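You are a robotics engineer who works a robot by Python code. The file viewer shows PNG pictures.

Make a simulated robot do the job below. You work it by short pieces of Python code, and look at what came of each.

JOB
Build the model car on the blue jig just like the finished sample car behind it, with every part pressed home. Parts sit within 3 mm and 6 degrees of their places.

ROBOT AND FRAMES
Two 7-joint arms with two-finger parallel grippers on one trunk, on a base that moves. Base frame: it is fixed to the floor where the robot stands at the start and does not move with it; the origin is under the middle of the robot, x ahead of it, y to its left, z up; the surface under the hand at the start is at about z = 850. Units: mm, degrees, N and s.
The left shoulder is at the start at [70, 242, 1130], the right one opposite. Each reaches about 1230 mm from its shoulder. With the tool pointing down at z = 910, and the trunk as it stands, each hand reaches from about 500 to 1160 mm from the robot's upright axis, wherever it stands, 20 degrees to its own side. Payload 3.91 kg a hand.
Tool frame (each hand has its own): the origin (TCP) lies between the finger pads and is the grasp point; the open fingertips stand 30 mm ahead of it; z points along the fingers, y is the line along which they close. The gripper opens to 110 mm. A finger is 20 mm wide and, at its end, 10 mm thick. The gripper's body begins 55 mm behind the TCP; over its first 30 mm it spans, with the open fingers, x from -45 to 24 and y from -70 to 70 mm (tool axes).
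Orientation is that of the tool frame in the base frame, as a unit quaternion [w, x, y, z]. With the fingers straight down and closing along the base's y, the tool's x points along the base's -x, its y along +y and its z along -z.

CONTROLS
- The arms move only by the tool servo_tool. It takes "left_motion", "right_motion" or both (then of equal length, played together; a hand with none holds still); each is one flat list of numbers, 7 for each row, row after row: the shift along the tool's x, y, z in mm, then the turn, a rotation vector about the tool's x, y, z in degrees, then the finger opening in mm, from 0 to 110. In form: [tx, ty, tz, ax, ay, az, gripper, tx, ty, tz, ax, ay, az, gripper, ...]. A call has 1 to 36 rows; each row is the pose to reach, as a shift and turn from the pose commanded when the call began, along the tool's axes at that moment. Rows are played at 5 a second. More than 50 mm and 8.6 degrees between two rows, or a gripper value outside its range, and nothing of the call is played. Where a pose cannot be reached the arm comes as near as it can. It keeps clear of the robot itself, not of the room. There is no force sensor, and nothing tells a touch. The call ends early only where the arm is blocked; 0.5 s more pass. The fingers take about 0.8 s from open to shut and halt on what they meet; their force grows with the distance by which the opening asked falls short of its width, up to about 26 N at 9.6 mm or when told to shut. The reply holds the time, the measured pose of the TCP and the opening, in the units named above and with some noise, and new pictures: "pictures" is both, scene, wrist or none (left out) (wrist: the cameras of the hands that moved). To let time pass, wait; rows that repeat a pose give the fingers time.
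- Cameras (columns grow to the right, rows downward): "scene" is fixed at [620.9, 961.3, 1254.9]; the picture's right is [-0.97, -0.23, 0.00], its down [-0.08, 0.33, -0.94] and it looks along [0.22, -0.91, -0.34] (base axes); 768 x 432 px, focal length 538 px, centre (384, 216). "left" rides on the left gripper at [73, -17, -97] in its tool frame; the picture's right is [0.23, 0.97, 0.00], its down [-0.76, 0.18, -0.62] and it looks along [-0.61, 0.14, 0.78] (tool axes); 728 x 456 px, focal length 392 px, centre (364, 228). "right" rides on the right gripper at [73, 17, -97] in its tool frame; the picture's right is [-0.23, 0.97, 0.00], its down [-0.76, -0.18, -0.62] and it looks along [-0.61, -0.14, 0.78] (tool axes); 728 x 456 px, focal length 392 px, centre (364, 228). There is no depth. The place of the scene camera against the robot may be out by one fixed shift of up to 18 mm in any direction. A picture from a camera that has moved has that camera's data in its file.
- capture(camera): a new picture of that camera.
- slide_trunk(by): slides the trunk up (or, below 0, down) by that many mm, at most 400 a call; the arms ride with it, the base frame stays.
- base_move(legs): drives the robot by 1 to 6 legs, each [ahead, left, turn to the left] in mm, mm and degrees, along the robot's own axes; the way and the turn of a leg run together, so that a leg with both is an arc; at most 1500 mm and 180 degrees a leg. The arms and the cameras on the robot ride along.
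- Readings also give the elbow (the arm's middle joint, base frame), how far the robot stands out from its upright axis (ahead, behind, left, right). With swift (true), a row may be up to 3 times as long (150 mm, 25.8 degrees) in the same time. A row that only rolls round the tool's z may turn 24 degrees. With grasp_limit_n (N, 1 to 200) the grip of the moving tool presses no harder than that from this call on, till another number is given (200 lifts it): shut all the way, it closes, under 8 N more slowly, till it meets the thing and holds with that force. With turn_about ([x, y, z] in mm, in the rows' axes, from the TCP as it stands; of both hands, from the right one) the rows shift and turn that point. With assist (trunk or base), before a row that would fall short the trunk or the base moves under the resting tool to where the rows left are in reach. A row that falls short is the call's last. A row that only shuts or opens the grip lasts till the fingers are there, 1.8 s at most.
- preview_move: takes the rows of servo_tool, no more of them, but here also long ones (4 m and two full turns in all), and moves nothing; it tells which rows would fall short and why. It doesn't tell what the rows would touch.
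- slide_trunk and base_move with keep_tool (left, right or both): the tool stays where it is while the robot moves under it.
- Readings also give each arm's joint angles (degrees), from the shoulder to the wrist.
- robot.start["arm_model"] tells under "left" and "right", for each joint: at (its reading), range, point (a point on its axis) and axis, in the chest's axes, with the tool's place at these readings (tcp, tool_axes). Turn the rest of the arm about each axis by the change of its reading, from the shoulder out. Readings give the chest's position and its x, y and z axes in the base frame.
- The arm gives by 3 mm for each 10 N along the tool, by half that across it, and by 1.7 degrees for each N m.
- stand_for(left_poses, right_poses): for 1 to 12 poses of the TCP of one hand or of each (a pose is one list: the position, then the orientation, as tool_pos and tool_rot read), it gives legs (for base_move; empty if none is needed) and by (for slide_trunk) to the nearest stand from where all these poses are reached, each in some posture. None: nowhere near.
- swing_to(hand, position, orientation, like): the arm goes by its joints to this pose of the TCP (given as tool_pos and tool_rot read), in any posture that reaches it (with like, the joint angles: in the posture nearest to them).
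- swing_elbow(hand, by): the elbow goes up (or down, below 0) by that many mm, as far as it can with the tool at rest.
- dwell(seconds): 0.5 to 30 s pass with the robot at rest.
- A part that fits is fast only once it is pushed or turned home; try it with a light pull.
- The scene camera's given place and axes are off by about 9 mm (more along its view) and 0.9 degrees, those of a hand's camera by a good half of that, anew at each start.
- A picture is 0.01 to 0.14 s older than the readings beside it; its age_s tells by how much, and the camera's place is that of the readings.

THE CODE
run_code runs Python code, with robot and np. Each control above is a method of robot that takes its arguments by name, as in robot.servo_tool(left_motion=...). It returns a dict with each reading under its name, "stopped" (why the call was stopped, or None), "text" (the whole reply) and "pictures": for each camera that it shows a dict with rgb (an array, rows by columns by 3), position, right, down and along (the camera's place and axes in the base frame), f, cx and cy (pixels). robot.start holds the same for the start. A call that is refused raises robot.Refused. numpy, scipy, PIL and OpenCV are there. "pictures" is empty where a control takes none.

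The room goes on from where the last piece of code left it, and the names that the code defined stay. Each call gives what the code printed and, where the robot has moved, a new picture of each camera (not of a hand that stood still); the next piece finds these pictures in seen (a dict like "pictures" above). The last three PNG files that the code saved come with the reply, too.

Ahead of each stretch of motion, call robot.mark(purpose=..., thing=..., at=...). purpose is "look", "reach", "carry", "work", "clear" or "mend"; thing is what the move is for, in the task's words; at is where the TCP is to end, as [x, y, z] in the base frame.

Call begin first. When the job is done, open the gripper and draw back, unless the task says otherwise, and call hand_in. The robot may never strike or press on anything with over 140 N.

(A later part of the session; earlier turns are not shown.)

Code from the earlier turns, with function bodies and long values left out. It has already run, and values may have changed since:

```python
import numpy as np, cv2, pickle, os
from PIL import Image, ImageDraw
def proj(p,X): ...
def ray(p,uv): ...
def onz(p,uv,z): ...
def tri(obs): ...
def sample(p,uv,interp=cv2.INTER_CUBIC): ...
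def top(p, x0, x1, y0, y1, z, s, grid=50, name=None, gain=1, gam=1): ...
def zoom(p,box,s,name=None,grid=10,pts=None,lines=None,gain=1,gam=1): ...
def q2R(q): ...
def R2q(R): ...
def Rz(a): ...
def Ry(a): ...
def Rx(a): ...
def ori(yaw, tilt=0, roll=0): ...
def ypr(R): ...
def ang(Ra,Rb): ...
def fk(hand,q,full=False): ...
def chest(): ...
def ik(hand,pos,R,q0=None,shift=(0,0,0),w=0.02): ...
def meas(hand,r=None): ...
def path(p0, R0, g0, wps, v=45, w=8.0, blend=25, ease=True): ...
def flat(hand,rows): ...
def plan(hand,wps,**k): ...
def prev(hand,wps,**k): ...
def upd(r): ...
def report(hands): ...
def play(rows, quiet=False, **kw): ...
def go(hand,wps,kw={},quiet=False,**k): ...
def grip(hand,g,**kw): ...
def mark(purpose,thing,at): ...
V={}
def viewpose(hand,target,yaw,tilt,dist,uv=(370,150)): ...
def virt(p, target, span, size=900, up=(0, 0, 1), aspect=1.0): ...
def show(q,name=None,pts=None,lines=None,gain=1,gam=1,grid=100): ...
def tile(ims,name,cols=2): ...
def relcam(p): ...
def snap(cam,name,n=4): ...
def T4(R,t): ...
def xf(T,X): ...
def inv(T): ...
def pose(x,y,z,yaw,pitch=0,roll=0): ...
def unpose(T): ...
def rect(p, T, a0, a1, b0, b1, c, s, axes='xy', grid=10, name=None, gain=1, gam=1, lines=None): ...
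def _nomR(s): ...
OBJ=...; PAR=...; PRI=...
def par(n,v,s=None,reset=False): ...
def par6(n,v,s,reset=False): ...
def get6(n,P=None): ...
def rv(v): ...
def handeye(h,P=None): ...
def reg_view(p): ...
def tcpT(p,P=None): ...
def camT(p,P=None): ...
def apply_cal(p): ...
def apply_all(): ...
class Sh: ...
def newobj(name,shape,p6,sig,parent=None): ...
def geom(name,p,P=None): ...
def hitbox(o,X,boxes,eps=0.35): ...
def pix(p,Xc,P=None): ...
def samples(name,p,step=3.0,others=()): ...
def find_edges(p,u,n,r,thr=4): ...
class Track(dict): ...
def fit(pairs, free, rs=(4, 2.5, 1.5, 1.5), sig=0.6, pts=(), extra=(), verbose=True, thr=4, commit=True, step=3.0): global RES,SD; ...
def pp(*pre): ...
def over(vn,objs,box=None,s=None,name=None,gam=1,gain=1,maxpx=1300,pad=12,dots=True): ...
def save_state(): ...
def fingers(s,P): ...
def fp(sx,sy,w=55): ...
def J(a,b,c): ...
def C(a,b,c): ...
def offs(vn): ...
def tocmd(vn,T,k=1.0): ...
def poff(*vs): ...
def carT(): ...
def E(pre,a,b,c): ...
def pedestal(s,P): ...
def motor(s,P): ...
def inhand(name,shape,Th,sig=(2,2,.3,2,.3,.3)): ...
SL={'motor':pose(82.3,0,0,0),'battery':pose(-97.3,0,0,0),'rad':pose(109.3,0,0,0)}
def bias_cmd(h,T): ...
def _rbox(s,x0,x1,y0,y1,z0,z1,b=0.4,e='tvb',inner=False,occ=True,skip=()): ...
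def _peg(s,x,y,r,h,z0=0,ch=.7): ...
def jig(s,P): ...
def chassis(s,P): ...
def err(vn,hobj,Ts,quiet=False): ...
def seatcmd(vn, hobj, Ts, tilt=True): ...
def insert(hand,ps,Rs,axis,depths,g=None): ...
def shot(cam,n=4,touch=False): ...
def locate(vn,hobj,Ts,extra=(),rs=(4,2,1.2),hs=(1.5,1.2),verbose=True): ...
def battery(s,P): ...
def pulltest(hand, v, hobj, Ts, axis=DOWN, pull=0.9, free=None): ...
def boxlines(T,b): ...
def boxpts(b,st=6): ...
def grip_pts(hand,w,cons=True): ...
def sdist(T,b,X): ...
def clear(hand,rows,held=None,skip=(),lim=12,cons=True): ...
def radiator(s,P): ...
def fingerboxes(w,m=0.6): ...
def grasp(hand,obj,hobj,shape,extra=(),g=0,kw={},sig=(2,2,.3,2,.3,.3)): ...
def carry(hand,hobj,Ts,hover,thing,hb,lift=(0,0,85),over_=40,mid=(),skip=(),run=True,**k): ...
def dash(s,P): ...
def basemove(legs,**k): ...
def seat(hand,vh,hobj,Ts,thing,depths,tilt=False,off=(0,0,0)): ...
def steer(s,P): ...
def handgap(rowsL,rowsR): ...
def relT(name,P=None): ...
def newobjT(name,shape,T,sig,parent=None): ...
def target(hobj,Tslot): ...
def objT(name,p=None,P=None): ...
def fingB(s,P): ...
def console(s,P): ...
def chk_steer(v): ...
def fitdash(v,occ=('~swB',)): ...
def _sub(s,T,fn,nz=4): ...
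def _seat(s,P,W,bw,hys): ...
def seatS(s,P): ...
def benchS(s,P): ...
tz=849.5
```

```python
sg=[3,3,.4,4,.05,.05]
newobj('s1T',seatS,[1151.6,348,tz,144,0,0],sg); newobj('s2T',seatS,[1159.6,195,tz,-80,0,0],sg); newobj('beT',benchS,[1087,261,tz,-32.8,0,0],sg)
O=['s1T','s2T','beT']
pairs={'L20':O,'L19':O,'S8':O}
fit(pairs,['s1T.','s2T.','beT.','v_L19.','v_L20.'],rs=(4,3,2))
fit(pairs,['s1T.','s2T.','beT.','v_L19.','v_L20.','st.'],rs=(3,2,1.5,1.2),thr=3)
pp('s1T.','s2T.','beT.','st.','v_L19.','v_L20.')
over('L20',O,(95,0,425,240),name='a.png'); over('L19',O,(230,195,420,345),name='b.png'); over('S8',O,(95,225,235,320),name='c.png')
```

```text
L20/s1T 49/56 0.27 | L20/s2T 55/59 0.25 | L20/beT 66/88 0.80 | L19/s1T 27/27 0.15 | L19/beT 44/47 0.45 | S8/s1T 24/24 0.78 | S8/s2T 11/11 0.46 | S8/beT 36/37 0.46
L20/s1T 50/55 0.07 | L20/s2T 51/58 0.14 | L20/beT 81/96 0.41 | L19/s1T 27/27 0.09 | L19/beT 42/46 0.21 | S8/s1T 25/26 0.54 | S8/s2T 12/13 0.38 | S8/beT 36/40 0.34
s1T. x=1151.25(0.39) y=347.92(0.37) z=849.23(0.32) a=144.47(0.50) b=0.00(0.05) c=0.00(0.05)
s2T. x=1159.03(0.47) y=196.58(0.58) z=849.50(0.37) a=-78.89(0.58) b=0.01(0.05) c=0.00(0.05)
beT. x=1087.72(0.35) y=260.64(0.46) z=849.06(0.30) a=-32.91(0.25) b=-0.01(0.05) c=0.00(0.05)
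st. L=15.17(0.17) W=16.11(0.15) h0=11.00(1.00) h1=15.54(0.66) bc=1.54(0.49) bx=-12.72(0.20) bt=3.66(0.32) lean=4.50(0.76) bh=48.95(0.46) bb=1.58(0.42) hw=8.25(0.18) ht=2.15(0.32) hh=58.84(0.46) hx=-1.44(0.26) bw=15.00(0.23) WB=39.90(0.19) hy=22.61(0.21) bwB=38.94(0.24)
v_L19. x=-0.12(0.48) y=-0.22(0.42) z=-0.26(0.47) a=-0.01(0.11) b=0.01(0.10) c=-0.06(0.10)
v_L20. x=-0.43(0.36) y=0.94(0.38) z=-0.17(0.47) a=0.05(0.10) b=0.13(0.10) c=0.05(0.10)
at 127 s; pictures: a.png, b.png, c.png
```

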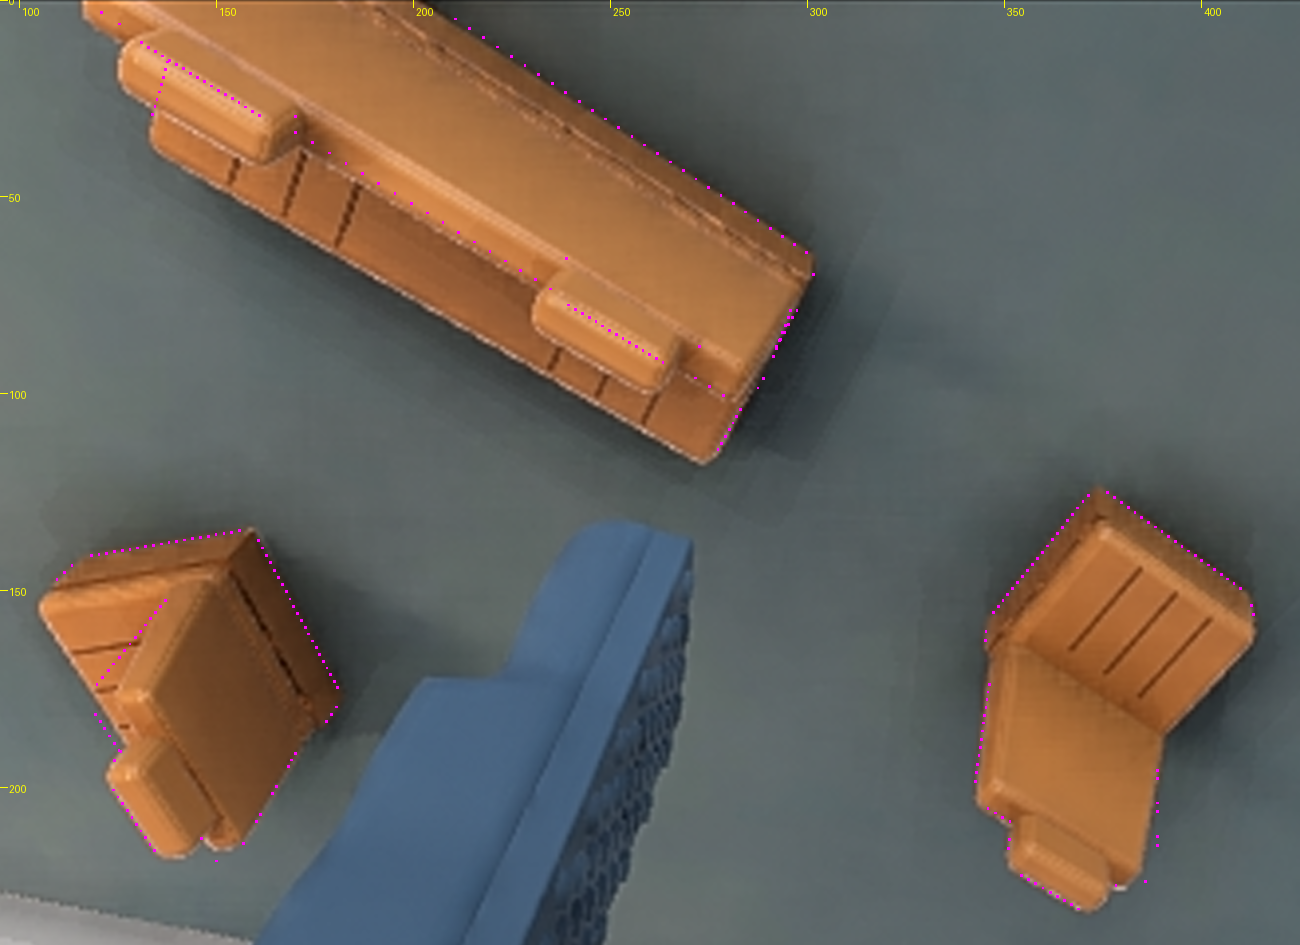

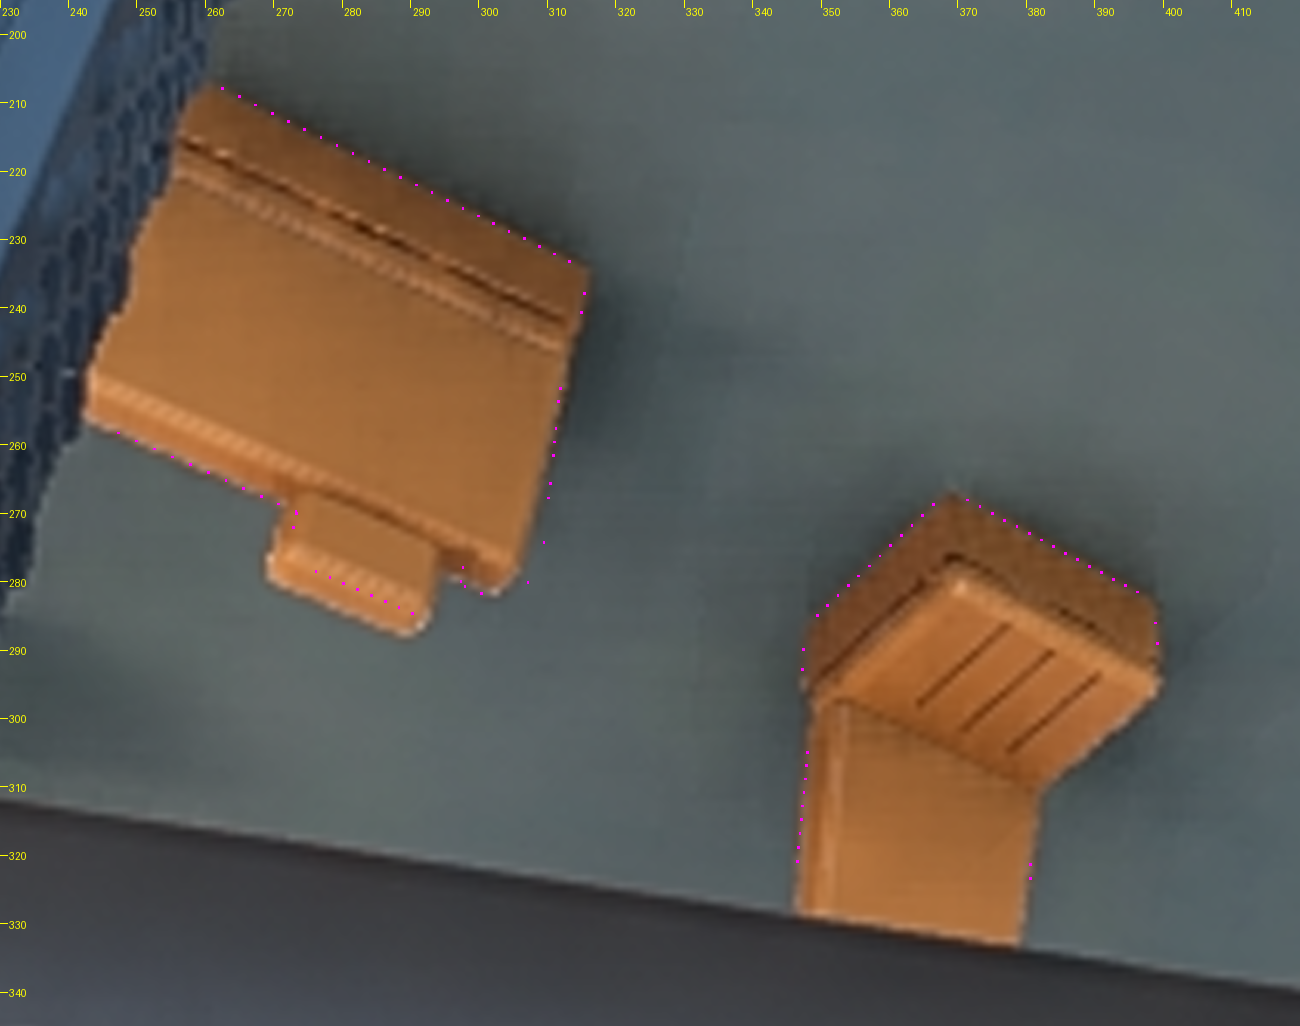

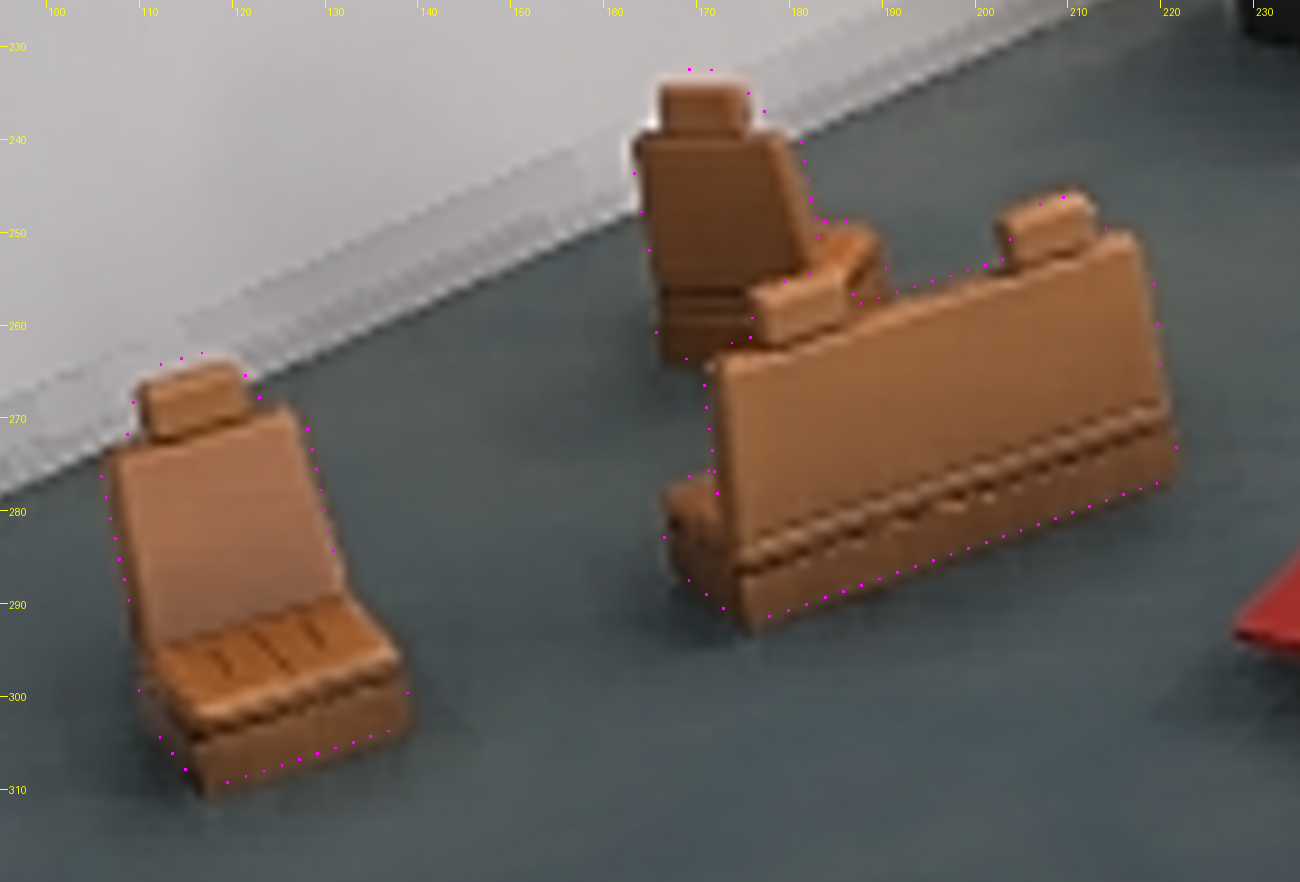

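```python
src='''
def hitbox(o,X,boxes,eps=0.35):
    d=X-o; hit=np.zeros(len(X),bool); dd=np.where(np.abs(d)<1e-9,1e-9,d)
    for b in boxes:
        if isinstance(b[0],str):
            N,c=b[1],b[2]-eps; num=c-N@o; den=d@N.T; den=np.where(np.abs(den)<1e-9,1e-9,den); t=num/den
            tn=np.where(den<0,t,-1e9).max(1); tf=np.where(den>0,t,1e9).min(1)
        else:
            lo=np.array(b[0::2])+eps; hi=np.array(b[1::2])-eps
            t1=(lo-o)/dd;t2=(hi-o)/dd; tn=np.minimum(t1,t2).max(1); tf=np.maximum(t1,t2).min(1)
        hit|=(tn<tf)&(tn<1)&(tf>0)
    return hit
_HF=np.array([[0,3,2,1],[4,5,6,7],[0,1,5,4],[1,2,6,5],[2,3,7,6],[3,0,4,7]])
_HE=np.array([[0,1,0,2],[1,2,0,3],[2,3,0,4],[3,0,0,5],[4,5,1,2],[5,6,1,3],[6,7,1,4],[7,4,1,5],[1,5,2,3],[2,6,3,4],[3,7,4,5],[0,4,5,2]]); _HK='bbbbttttvvvv'
def _cr(a,b): return np.stack([a[:,1]*b[:,2]-a[:,2]*b[:,1],a[:,2]*b[:,0]-a[:,0]*b[:,2],a[:,0]*b[:,1]-a[:,1]*b[:,0]],1)
def _nz(a): return a/(np.sqrt((a*a).sum(1))[:,None]+1e-12)
def _hexa(s,X,b=.5,e='tvb',inner=False,occ=True):
    X=np.array(X,float); N=_nz(_cr(X[_HF[:,2]]-X[_HF[:,0]],X[_HF[:,3]]-X[_HF[:,1]])); Cf=X[_HF].mean(1)
    N=N*np.sign(((Cf-X.mean(0))*N).sum(1))[:,None]
    A=X[_HE[:,0]];B=X[_HE[:,1]];n1=N[_HE[:,2]];n2=N[_HE[:,3]]; t=_nz(B-A); w=np.array(s.cam)-A
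    f1=(w*n1).sum(1)>0; f2=(w*n2).sum(1)>0; bis=(n1+n2)/(1+(n1*n2).sum(1))[:,None]
    m=_nz(_cr(t,w)); m=m*np.sign((m*bis).sum(1))[:,None]; sil=f1!=f2; m=np.where(sil[:,None],m,_nz(bis))
    o=b*(m-bis); A=A+o+t*b; B=B+o-t*b
    for i in range(12):
        if _HK[i] in e: s.line(tuple(A[i]),tuple(B[i]),'' if sil[i] or (inner and f1[i]) else 'x')
    if occ:
        Nb=_nz(bis); s.occ.append(('H',np.r_[N,Nb],np.r_[(N*Cf).sum(1),(Nb*(X[_HE[:,0]]-b*bis)).sum(1)+b*.9]))
Sh.hexa=_hexa
def _loft(s,r0,z0,r1,z1,**k):
    s.hexa([(r0[0],r0[2],z0),(r0[1],r0[2],z0),(r0[1],r0[3],z0),(r0[0],r0[3],z0),(r1[0],r1[2],z1),(r1[1],r1[2],z1),(r1[1],r1[3],z1),(r1[0],r1[3],z1)],**k)
Sh.loft=_loft
'''
exec(src); open('lib9.py','w').write(src)
for k in [k for k in PAR if k.startswith('st.')]: del PAR[k],PRI[k]
for k,v_,sg in [('L',15,.5),('W',16,.5),('h0',10,1),('h1',16,1),('bc',1.5,.5),('b0',-15,1),('b1',-7,1.5),('t0',-17,2),('t1',-11,2),('bh',48.5,2),('bb',1.2,.5),('dw0',0.3,.8),('dw1',2,1.5),('hw',8.5,1),('k0',-17.5,2),('k1',-11.5,2),('hh',57,2),('hb',1.5,.5),('WB',40,.5),('hy',23,1.5),('hwB',9,1)]: PAR['st.'+k]=v_; PRI['st.'+k]=(v_,sg)
def _seat(s,P,W,hw,hys):
    L=P['st.L']; r=(-L,L,-W,W)
    s.loft(r,0,r,P['st.h0'],b=.5,e='vb')
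    s.loft(r,P['st.h0']-1,r,P['st.h1'],b=P['st.bc'],e='t')
    w0=W-P['st.dw0'];w1=W-P['st.dw1']
    s.loft((P['st.b0'],P['st.b1'],-w0,w0),16,(P['st.t0'],P['st.t1'],-w1,w1),P['st.bh'],b=P['st.bb'],e='tv')
    for y in hys:
        r=(P['st.k0'],P['st.k1'],y-hw,y+hw); s.loft(r,P['st.bh'],r,P['st.hh'],b=P['st.hb'],e='tv')
def seatS(s,P): _seat(s,P,P['st.W'],P['st.hw'],[0])
def benchS(s,P): _seat(s,P,P['st.WB'],P['st.hwB'],[-P['st.hy'],P['st.hy']])
for o in('s1T','s2T'): OBJ[o]['shape']=seatS
OBJ['beT']['shape']=benchS
fit(pairs,['s1T.','s2T.','beT.','v_L19.','v_L20.','st.'],rs=(3,2,1.5,1.2),thr=3)
pp('s1T.','s2T.','beT.','st.','v_L19.','v_L20.')
over('L20',O,(95,0,425,240),name='a.png'); over('L19',O,(230,195,420,345),name='b.png'); over('S8',O,(95,225,235,320),name='c.png')
```

```text
L20/s1T 68/68 0.09 | L20/s2T 72/74 0.18 | L20/beT 139/142 0.10 | L19/s1T 37/37 0.13 | L19/beT 45/47 0.16 | S8/s1T 26/27 0.24 | S8/s2T 11/12 0.27 | S8/beT 37/41 0.33
s1T. x=1151.40(0.37) y=347.82(0.35) z=849.16(0.30) a=144.27(0.41) b=-0.00(0.05) c=-0.00(0.05)
s2T. x=1158.94(0.44) y=196.62(0.55) z=849.30(0.36) a=-79.33(0.51) b=-0.01(0.05) c=-0.00(0.05)
beT. x=1088.12(0.33) y=260.45(0.43) z=849.16(0.29) a=-31.87(0.15) b=0.01(0.05) c=0.00(0.05)
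st. L=15.43(0.10) W=16.03(0.11) h0=10.00(1.00) h1=15.97(0.44) bc=1.50(0.47) b0=-14.37(0.57) b1=-7.76(0.69) t0=-18.89(0.38) t1=-10.97(0.26) bh=48.51(0.37) bb=1.41(0.46) dw0=-0.00(0.33) dw1=2.82(0.23) hw=7.97(0.23) k0=-18.84(0.31) k1=-13.06(0.24) hh=57.85(0.39) hb=1.53(0.47) WB=39.93(0.14) hy=22.61(0.22) hwB=8.27(0.21)
v_L19. x=-0.11(0.46) y=-0.15(0.41) z=-0.46(0.46) a=-0.01(0.11) b=-0.00(0.10) c=-0.06(0.10)
v_L20. x=-0.81(0.35) y=1.00(0.37) z=-0.09(0.42) a=0.08(0.09) b=0.03(0.10) c=0.02(0.10)
at 127 s; pictures: a.png, b.png, c.png
```

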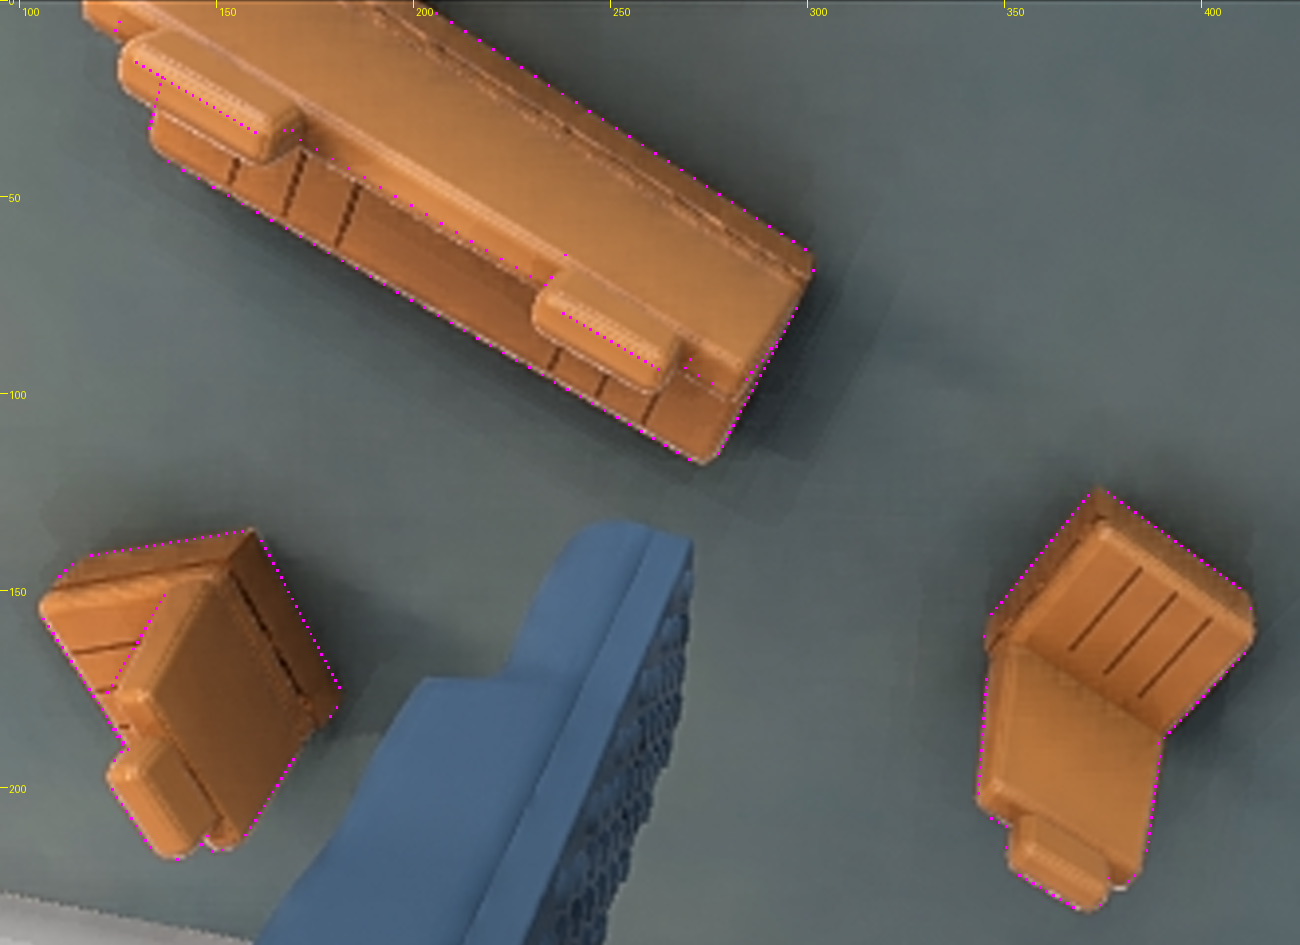

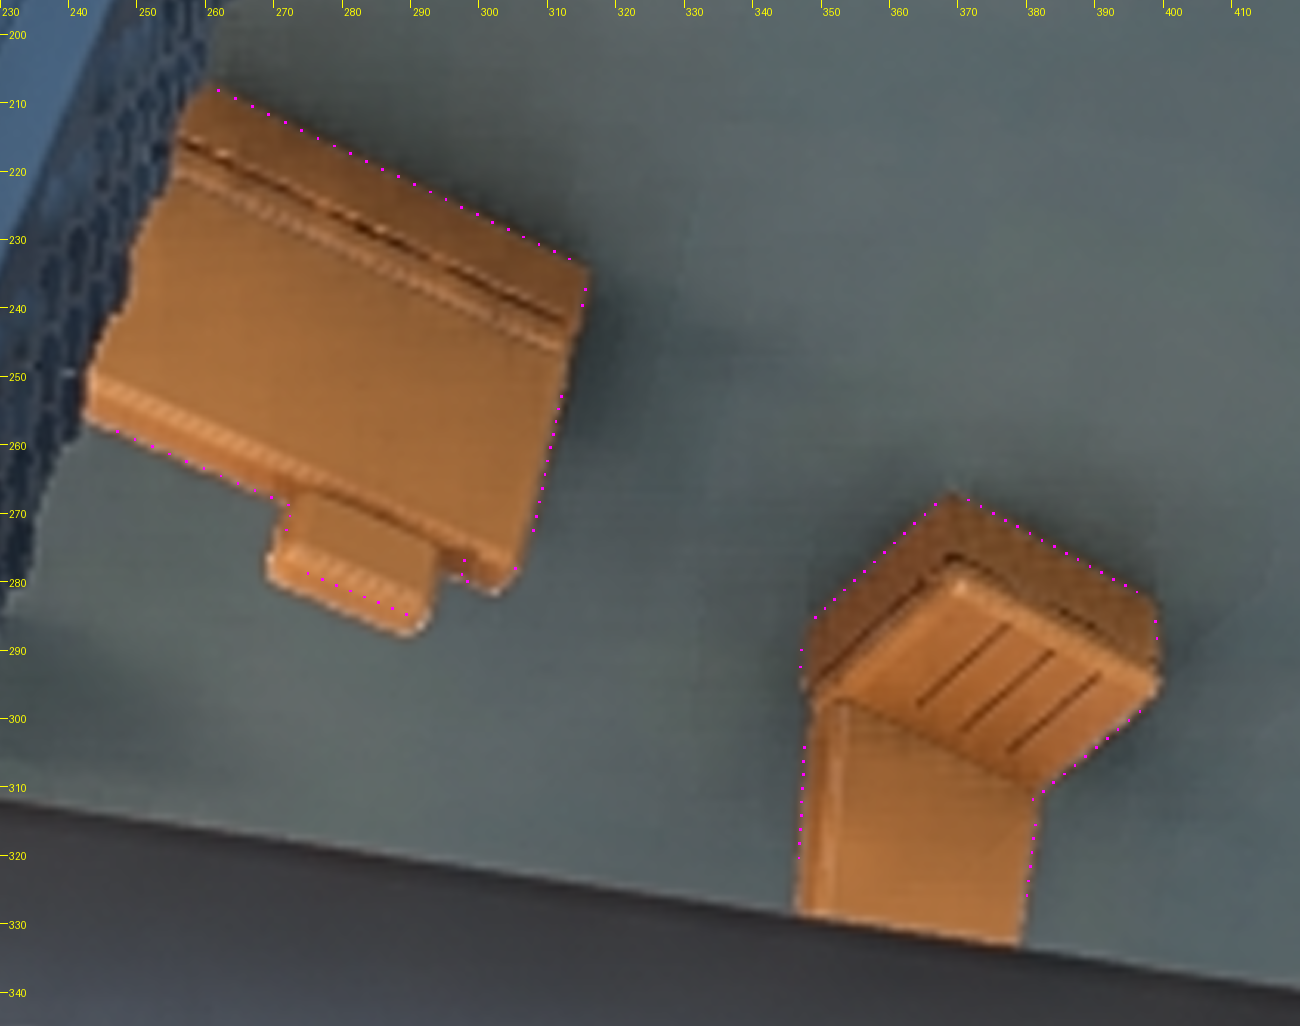

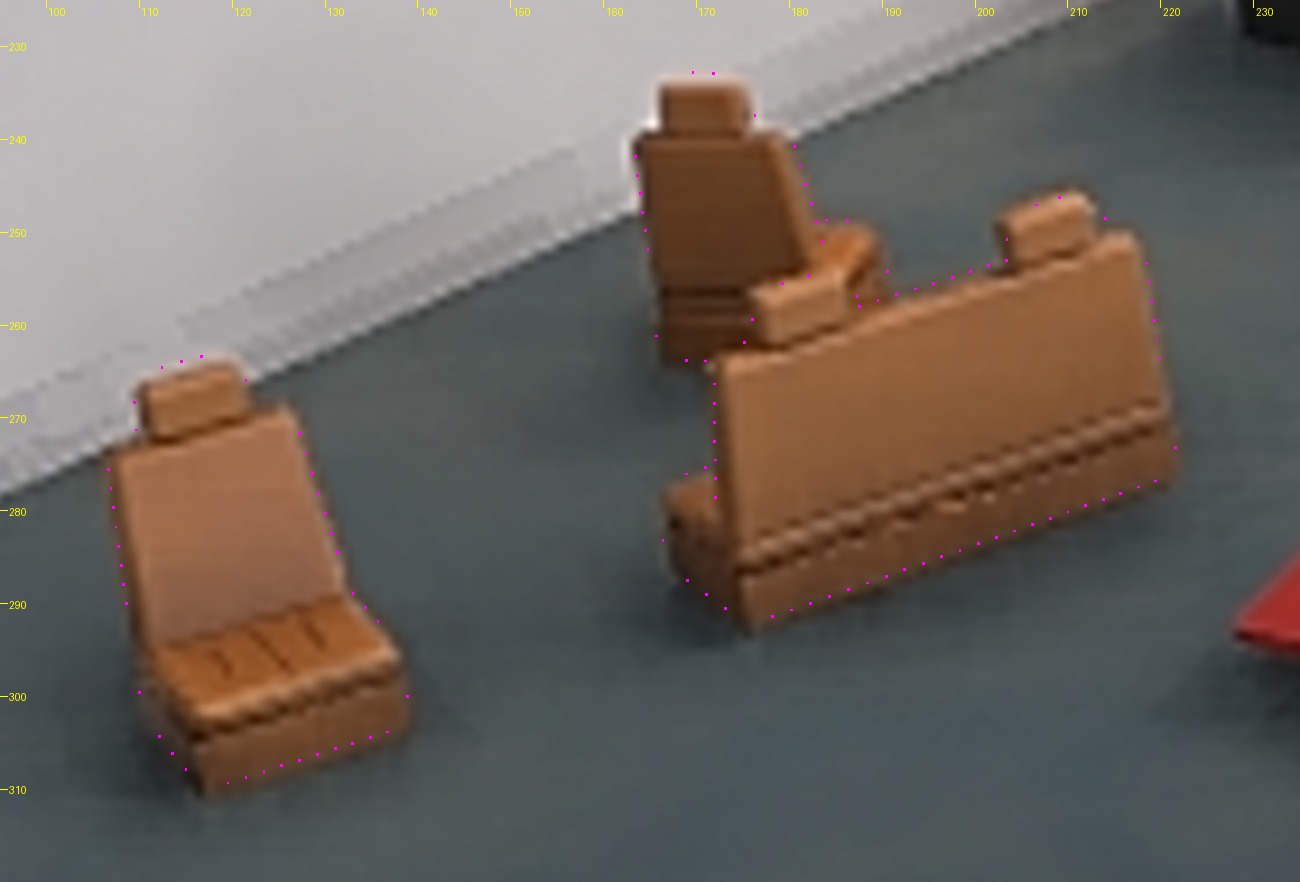

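```python
Ts_=objT('sam'); c=xf(Ts_,np.array([0,0,30.]))
for n,p in V.items():
    u=proj(p,c); d=(c-p['position'])@p['along']
    if d>0 and -20<u[0]<748 and -20<u[1]<456: print(n,np.round(u),round(d),np.round(xf(inv(Ts_),p['position'])))
for n,f in zip(['R1','R2','R3'],'abc'): Image.fromarray(V[n]['rgb']).resize((1456,912),Image.LANCZOS).save(f+'.png')
```

```text
S0 [302. 156.] 1147 [-912. -671.  311.]
L0 [ 77. 392.] 445 [ -93. -527.  260.]
R0 [719. 268.] 378 [ 345. -261.  302.]
R1 [455. 194.] 306 [ 209. -154.  209.]
R2 [363. 176.] 249 [   3. -219.  153.]
R3 [503.  66.] 202 [ 57. -63. 244.]
S1 [302. 156.] 1147 [-912. -671.  311.]
S2 [302. 156.] 1147 [-912. -671.  311.]
S3 [302. 156.] 1147 [-912. -671.  311.]
S4 [302. 156.] 1147 [-912. -671.  311.]
S5 [302. 156.] 1147 [-912. -671.  311.]
S6 [302. 156.] 1147 [-912. -671.  311.]
S7 [302. 156.] 1147 [-912. -671.  311.]
S8 [302. 156.] 1147 [-912. -671.  311.]
at 127 s; pictures: a.png, b.png, c.png
```

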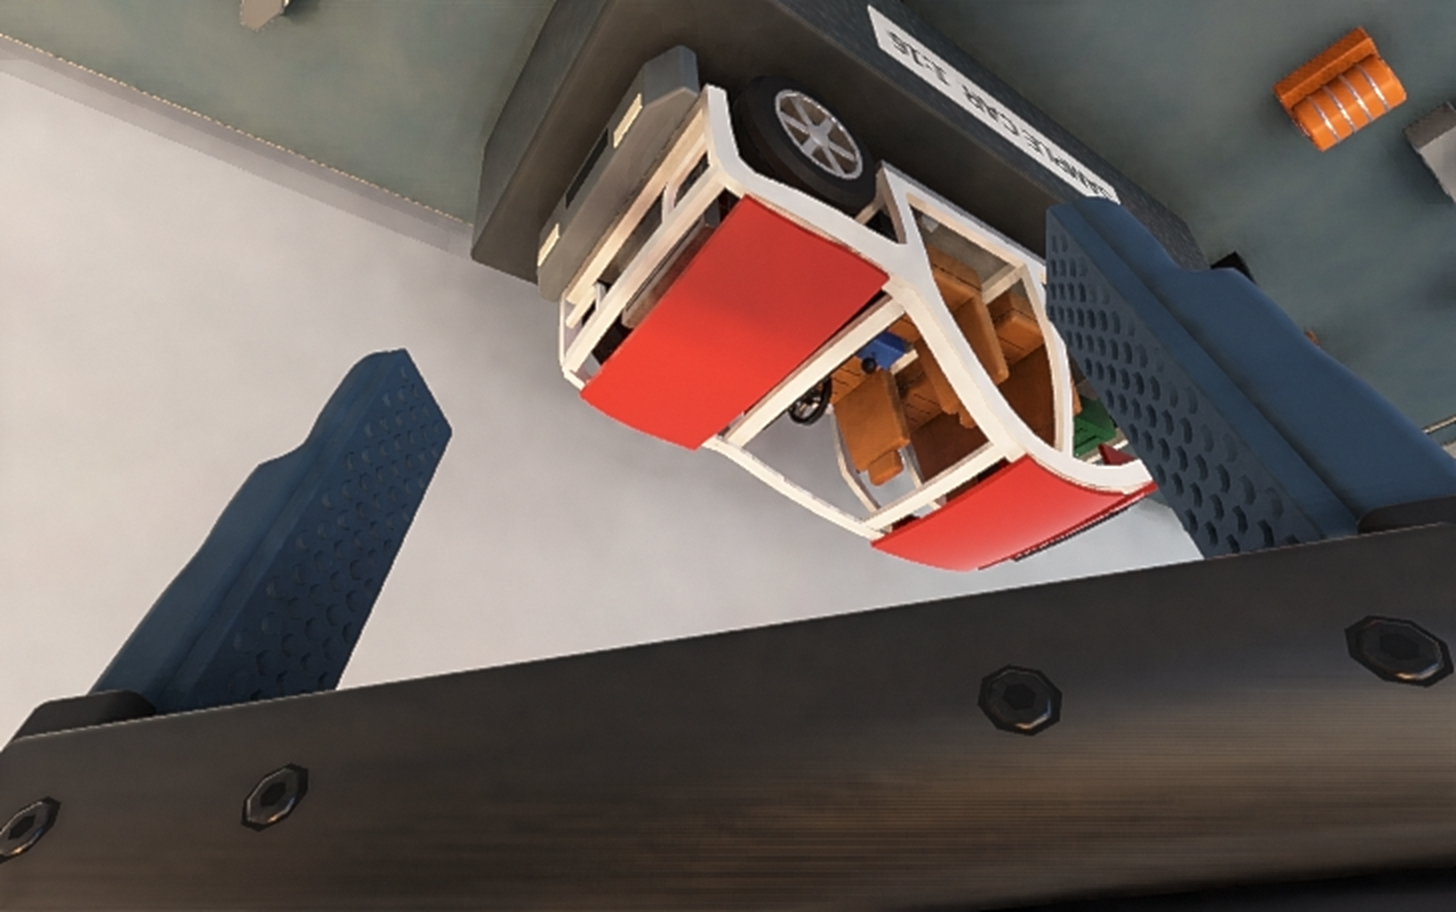

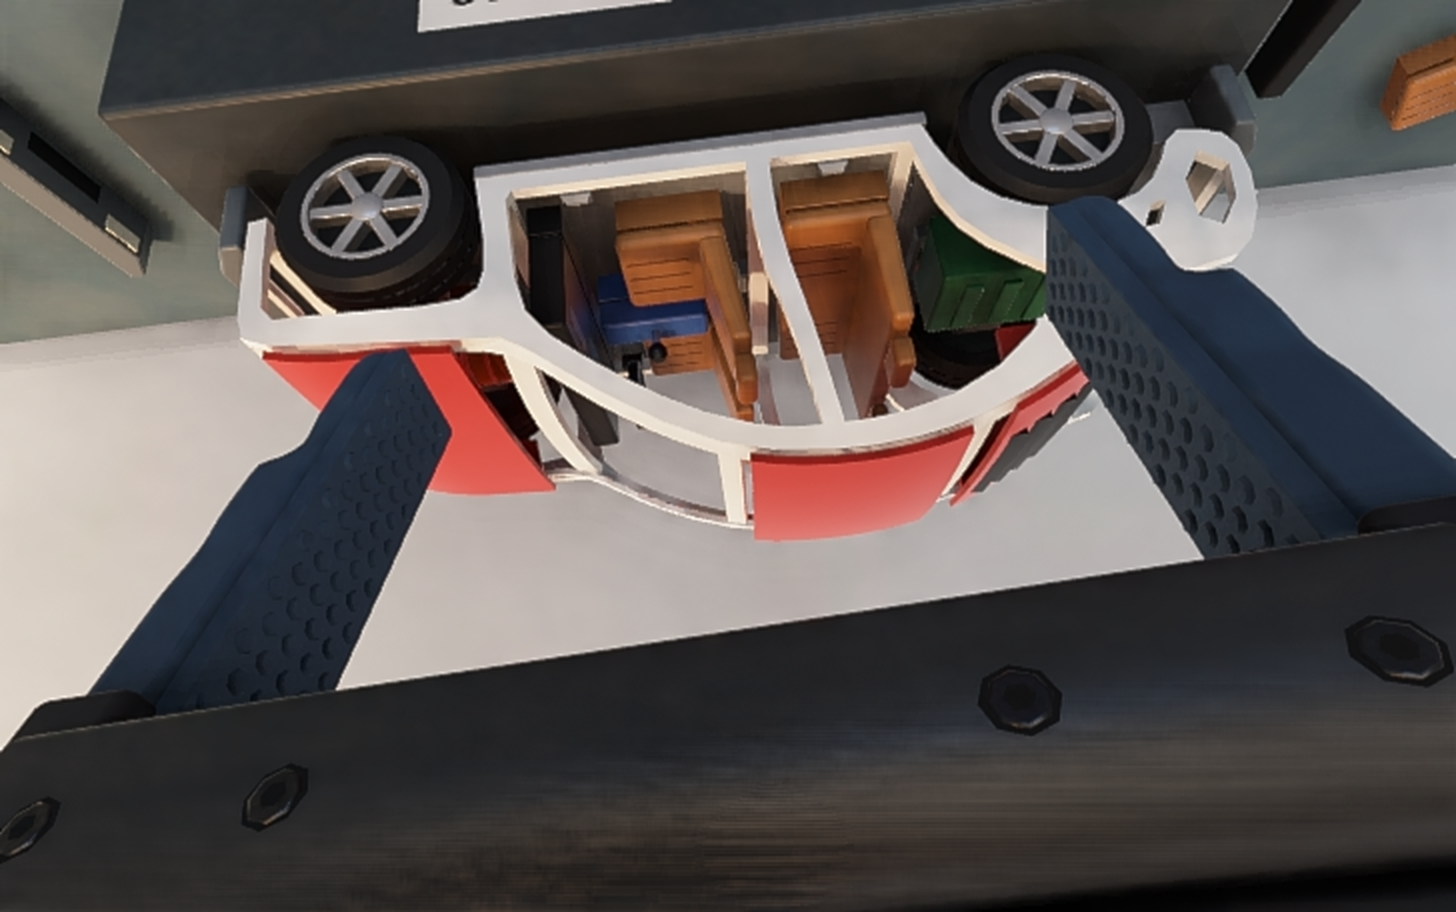

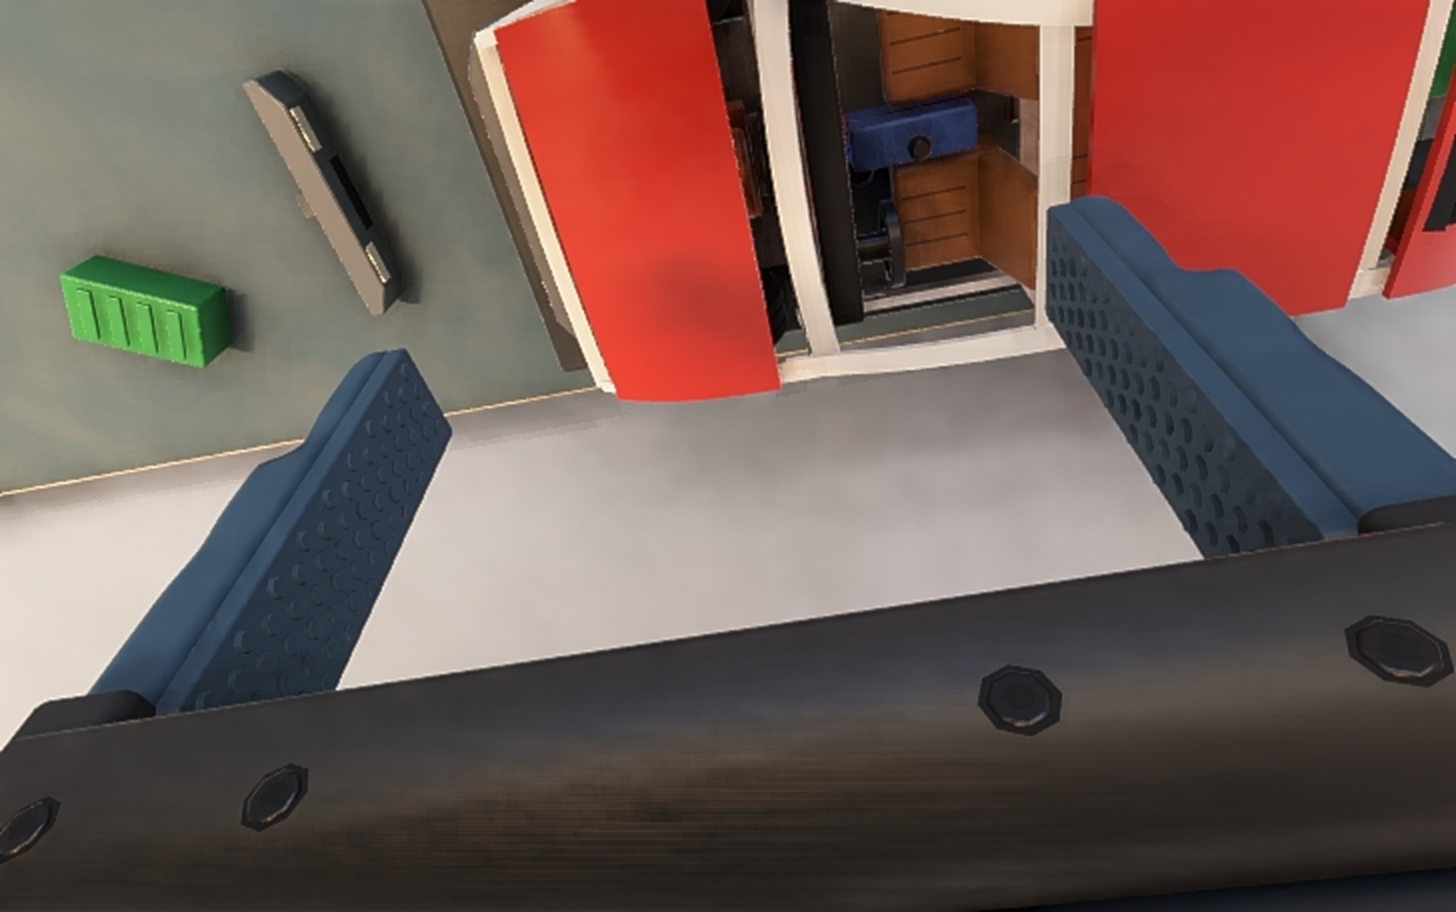

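```python
print({k:round(PAR[k],2) for k in PAR if k.startswith('ch.') or k.startswith('co.')})
print(SL.keys(),{k:np.round(unpose(x),2) for k,x in SL.items()})
print(OBJ['sam'],OBJ['car'])
sg=[2,.2,.1,.05,.05,.05]
newobj('srS',seatS,[11.4,-24,0,0,0,0],sg,'sam'); newobj('slS',seatS,[11.4,24,0,0,0,0],sg,'sam'); newobj('beS',benchS,[-35.5,0,0,0,0,0],sg,'sam')
newobj('coS',OBJ['coH']['shape'],[21.5,0,0,0,0,0],sg,'sam'); newobj('daS',OBJ['daC']['shape'],list(get6('daC')),sg,'sam')
OS=['srS','slS','beS','coS','daS']
over('R2',OS+['sam'],(225,50,485,230),name='a.png',gam=.7)
over('R3',OS,(405,0,555,175),name='b.png',gam=.7)
zoom(V['R2'],(225,50,485,230),5,'c.png',gam=.7)
```

```text
{'ch.mx': np.float64(61.02), 'ch.my': np.float64(55.46), 'ch.ny': np.float64(35.99), 'ch.xr': np.float64(-144.59), 'ch.xf': np.float64(127.42), 'ch.t': np.float64(4.03), 'ch.el': np.float64(18.03), 'ch.d': np.float64(14.89), 'ch.hr': np.float64(-93.74), 'ch.hf': np.float64(90.02), 'ch.hs': np.float64(8.98), 'ch.hh': np.float64(13.81), 'ch.ho': np.float64(37.96), 'ch.hi': np.float64(20.19), 'ch.ox': np.float64(35.42), 'ch.oy': np.float64(12.05), 'ch.orr': np.float64(4.39), 'ch.b': np.float64(0.59), 'ch.dx': np.float64(46.53), 'ch.dy': np.float64(30.0), 'ch.dr': np.float64(1.89), 'ch.sx': np.float64(17.53), 'ch.sy0': np.float64(15.96), 'ch.sy1': np.float64(31.96), 'ch.sr': np.float64(2.39), 'ch.cx0': np.float64(12.57), 'ch.cx1': np.float64(30.52), 'ch.cr': np.float64(1.93), 'ch.bx': np.float64(-32.39), 'ch.by': np.float64(25.95), 'ch.br': np.float64(2.37), 'ch.ph': np.float64(8.63), 'ch.rh': np.float64(5.0), 'ch.rt': np.float64(2.66), 'ch.mc': np.float64(82.79), 'ch.ml': np.float64(17.63), 'ch.mw': np.float64(16.55), 'ch.bc': np.float64(-96.44), 'ch.bl': np.float64(28.62), 'ch.bw': np.float64(16.53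), 'ch.rc': np.float64(109.82), 'ch.rl': np.float64(3.53), 'ch.rrh': np.float64(8.0), 'ch.hz': np.float64(3.88), 'ch.hrr': np.float64(2.77), 'ch.mo': np.float64(0.55), 'co.l': np.float64(16.86), 'co.w': np.float64(5.96), 'co.h': np.float64(20.31), 'co.kz': np.float64(27.74), 'co.kr': np.float64(2.83)}
solution.py:74: UserWarning: Gimbal lock detected. Setting third angle to zero since it is not possible to uniquely determine all angles.
dict_keys(['motor', 'battery', 'rad', 'dash', 'steer', 'console']) {'motor': array([82.57,  0.  ,  0.  ,  0.  ,  0.  ,  0.  ]), 'battery': array([-96.44,   0.  ,   0.  , 180.  ,   0.  ,   0.  ]), 'rad': array([109.82,   0.  ,   0.  ,   0.  ,   0.  ,   0.  ]), 'dash': array([46.53,  0.  ,  0.  ,  0.  ,  0.  ,  0.  ]), 'steer': array([30.52, 24.42, 29.66,  0.  , 90.  ,  0.  ]), 'console': array([ 21.55,   0.  ,   0.  , 180.  ,   0.  ,   0.  ])}
{'shape': <function chassis at 0x7f4aaccc4b80>, 'parent': 'ped'} {'shape': <function chassis at 0x7f4aaccc4b80>, 'parent': 'jig'}
at 127 s; pictures: a.png, b.png, c.png
```

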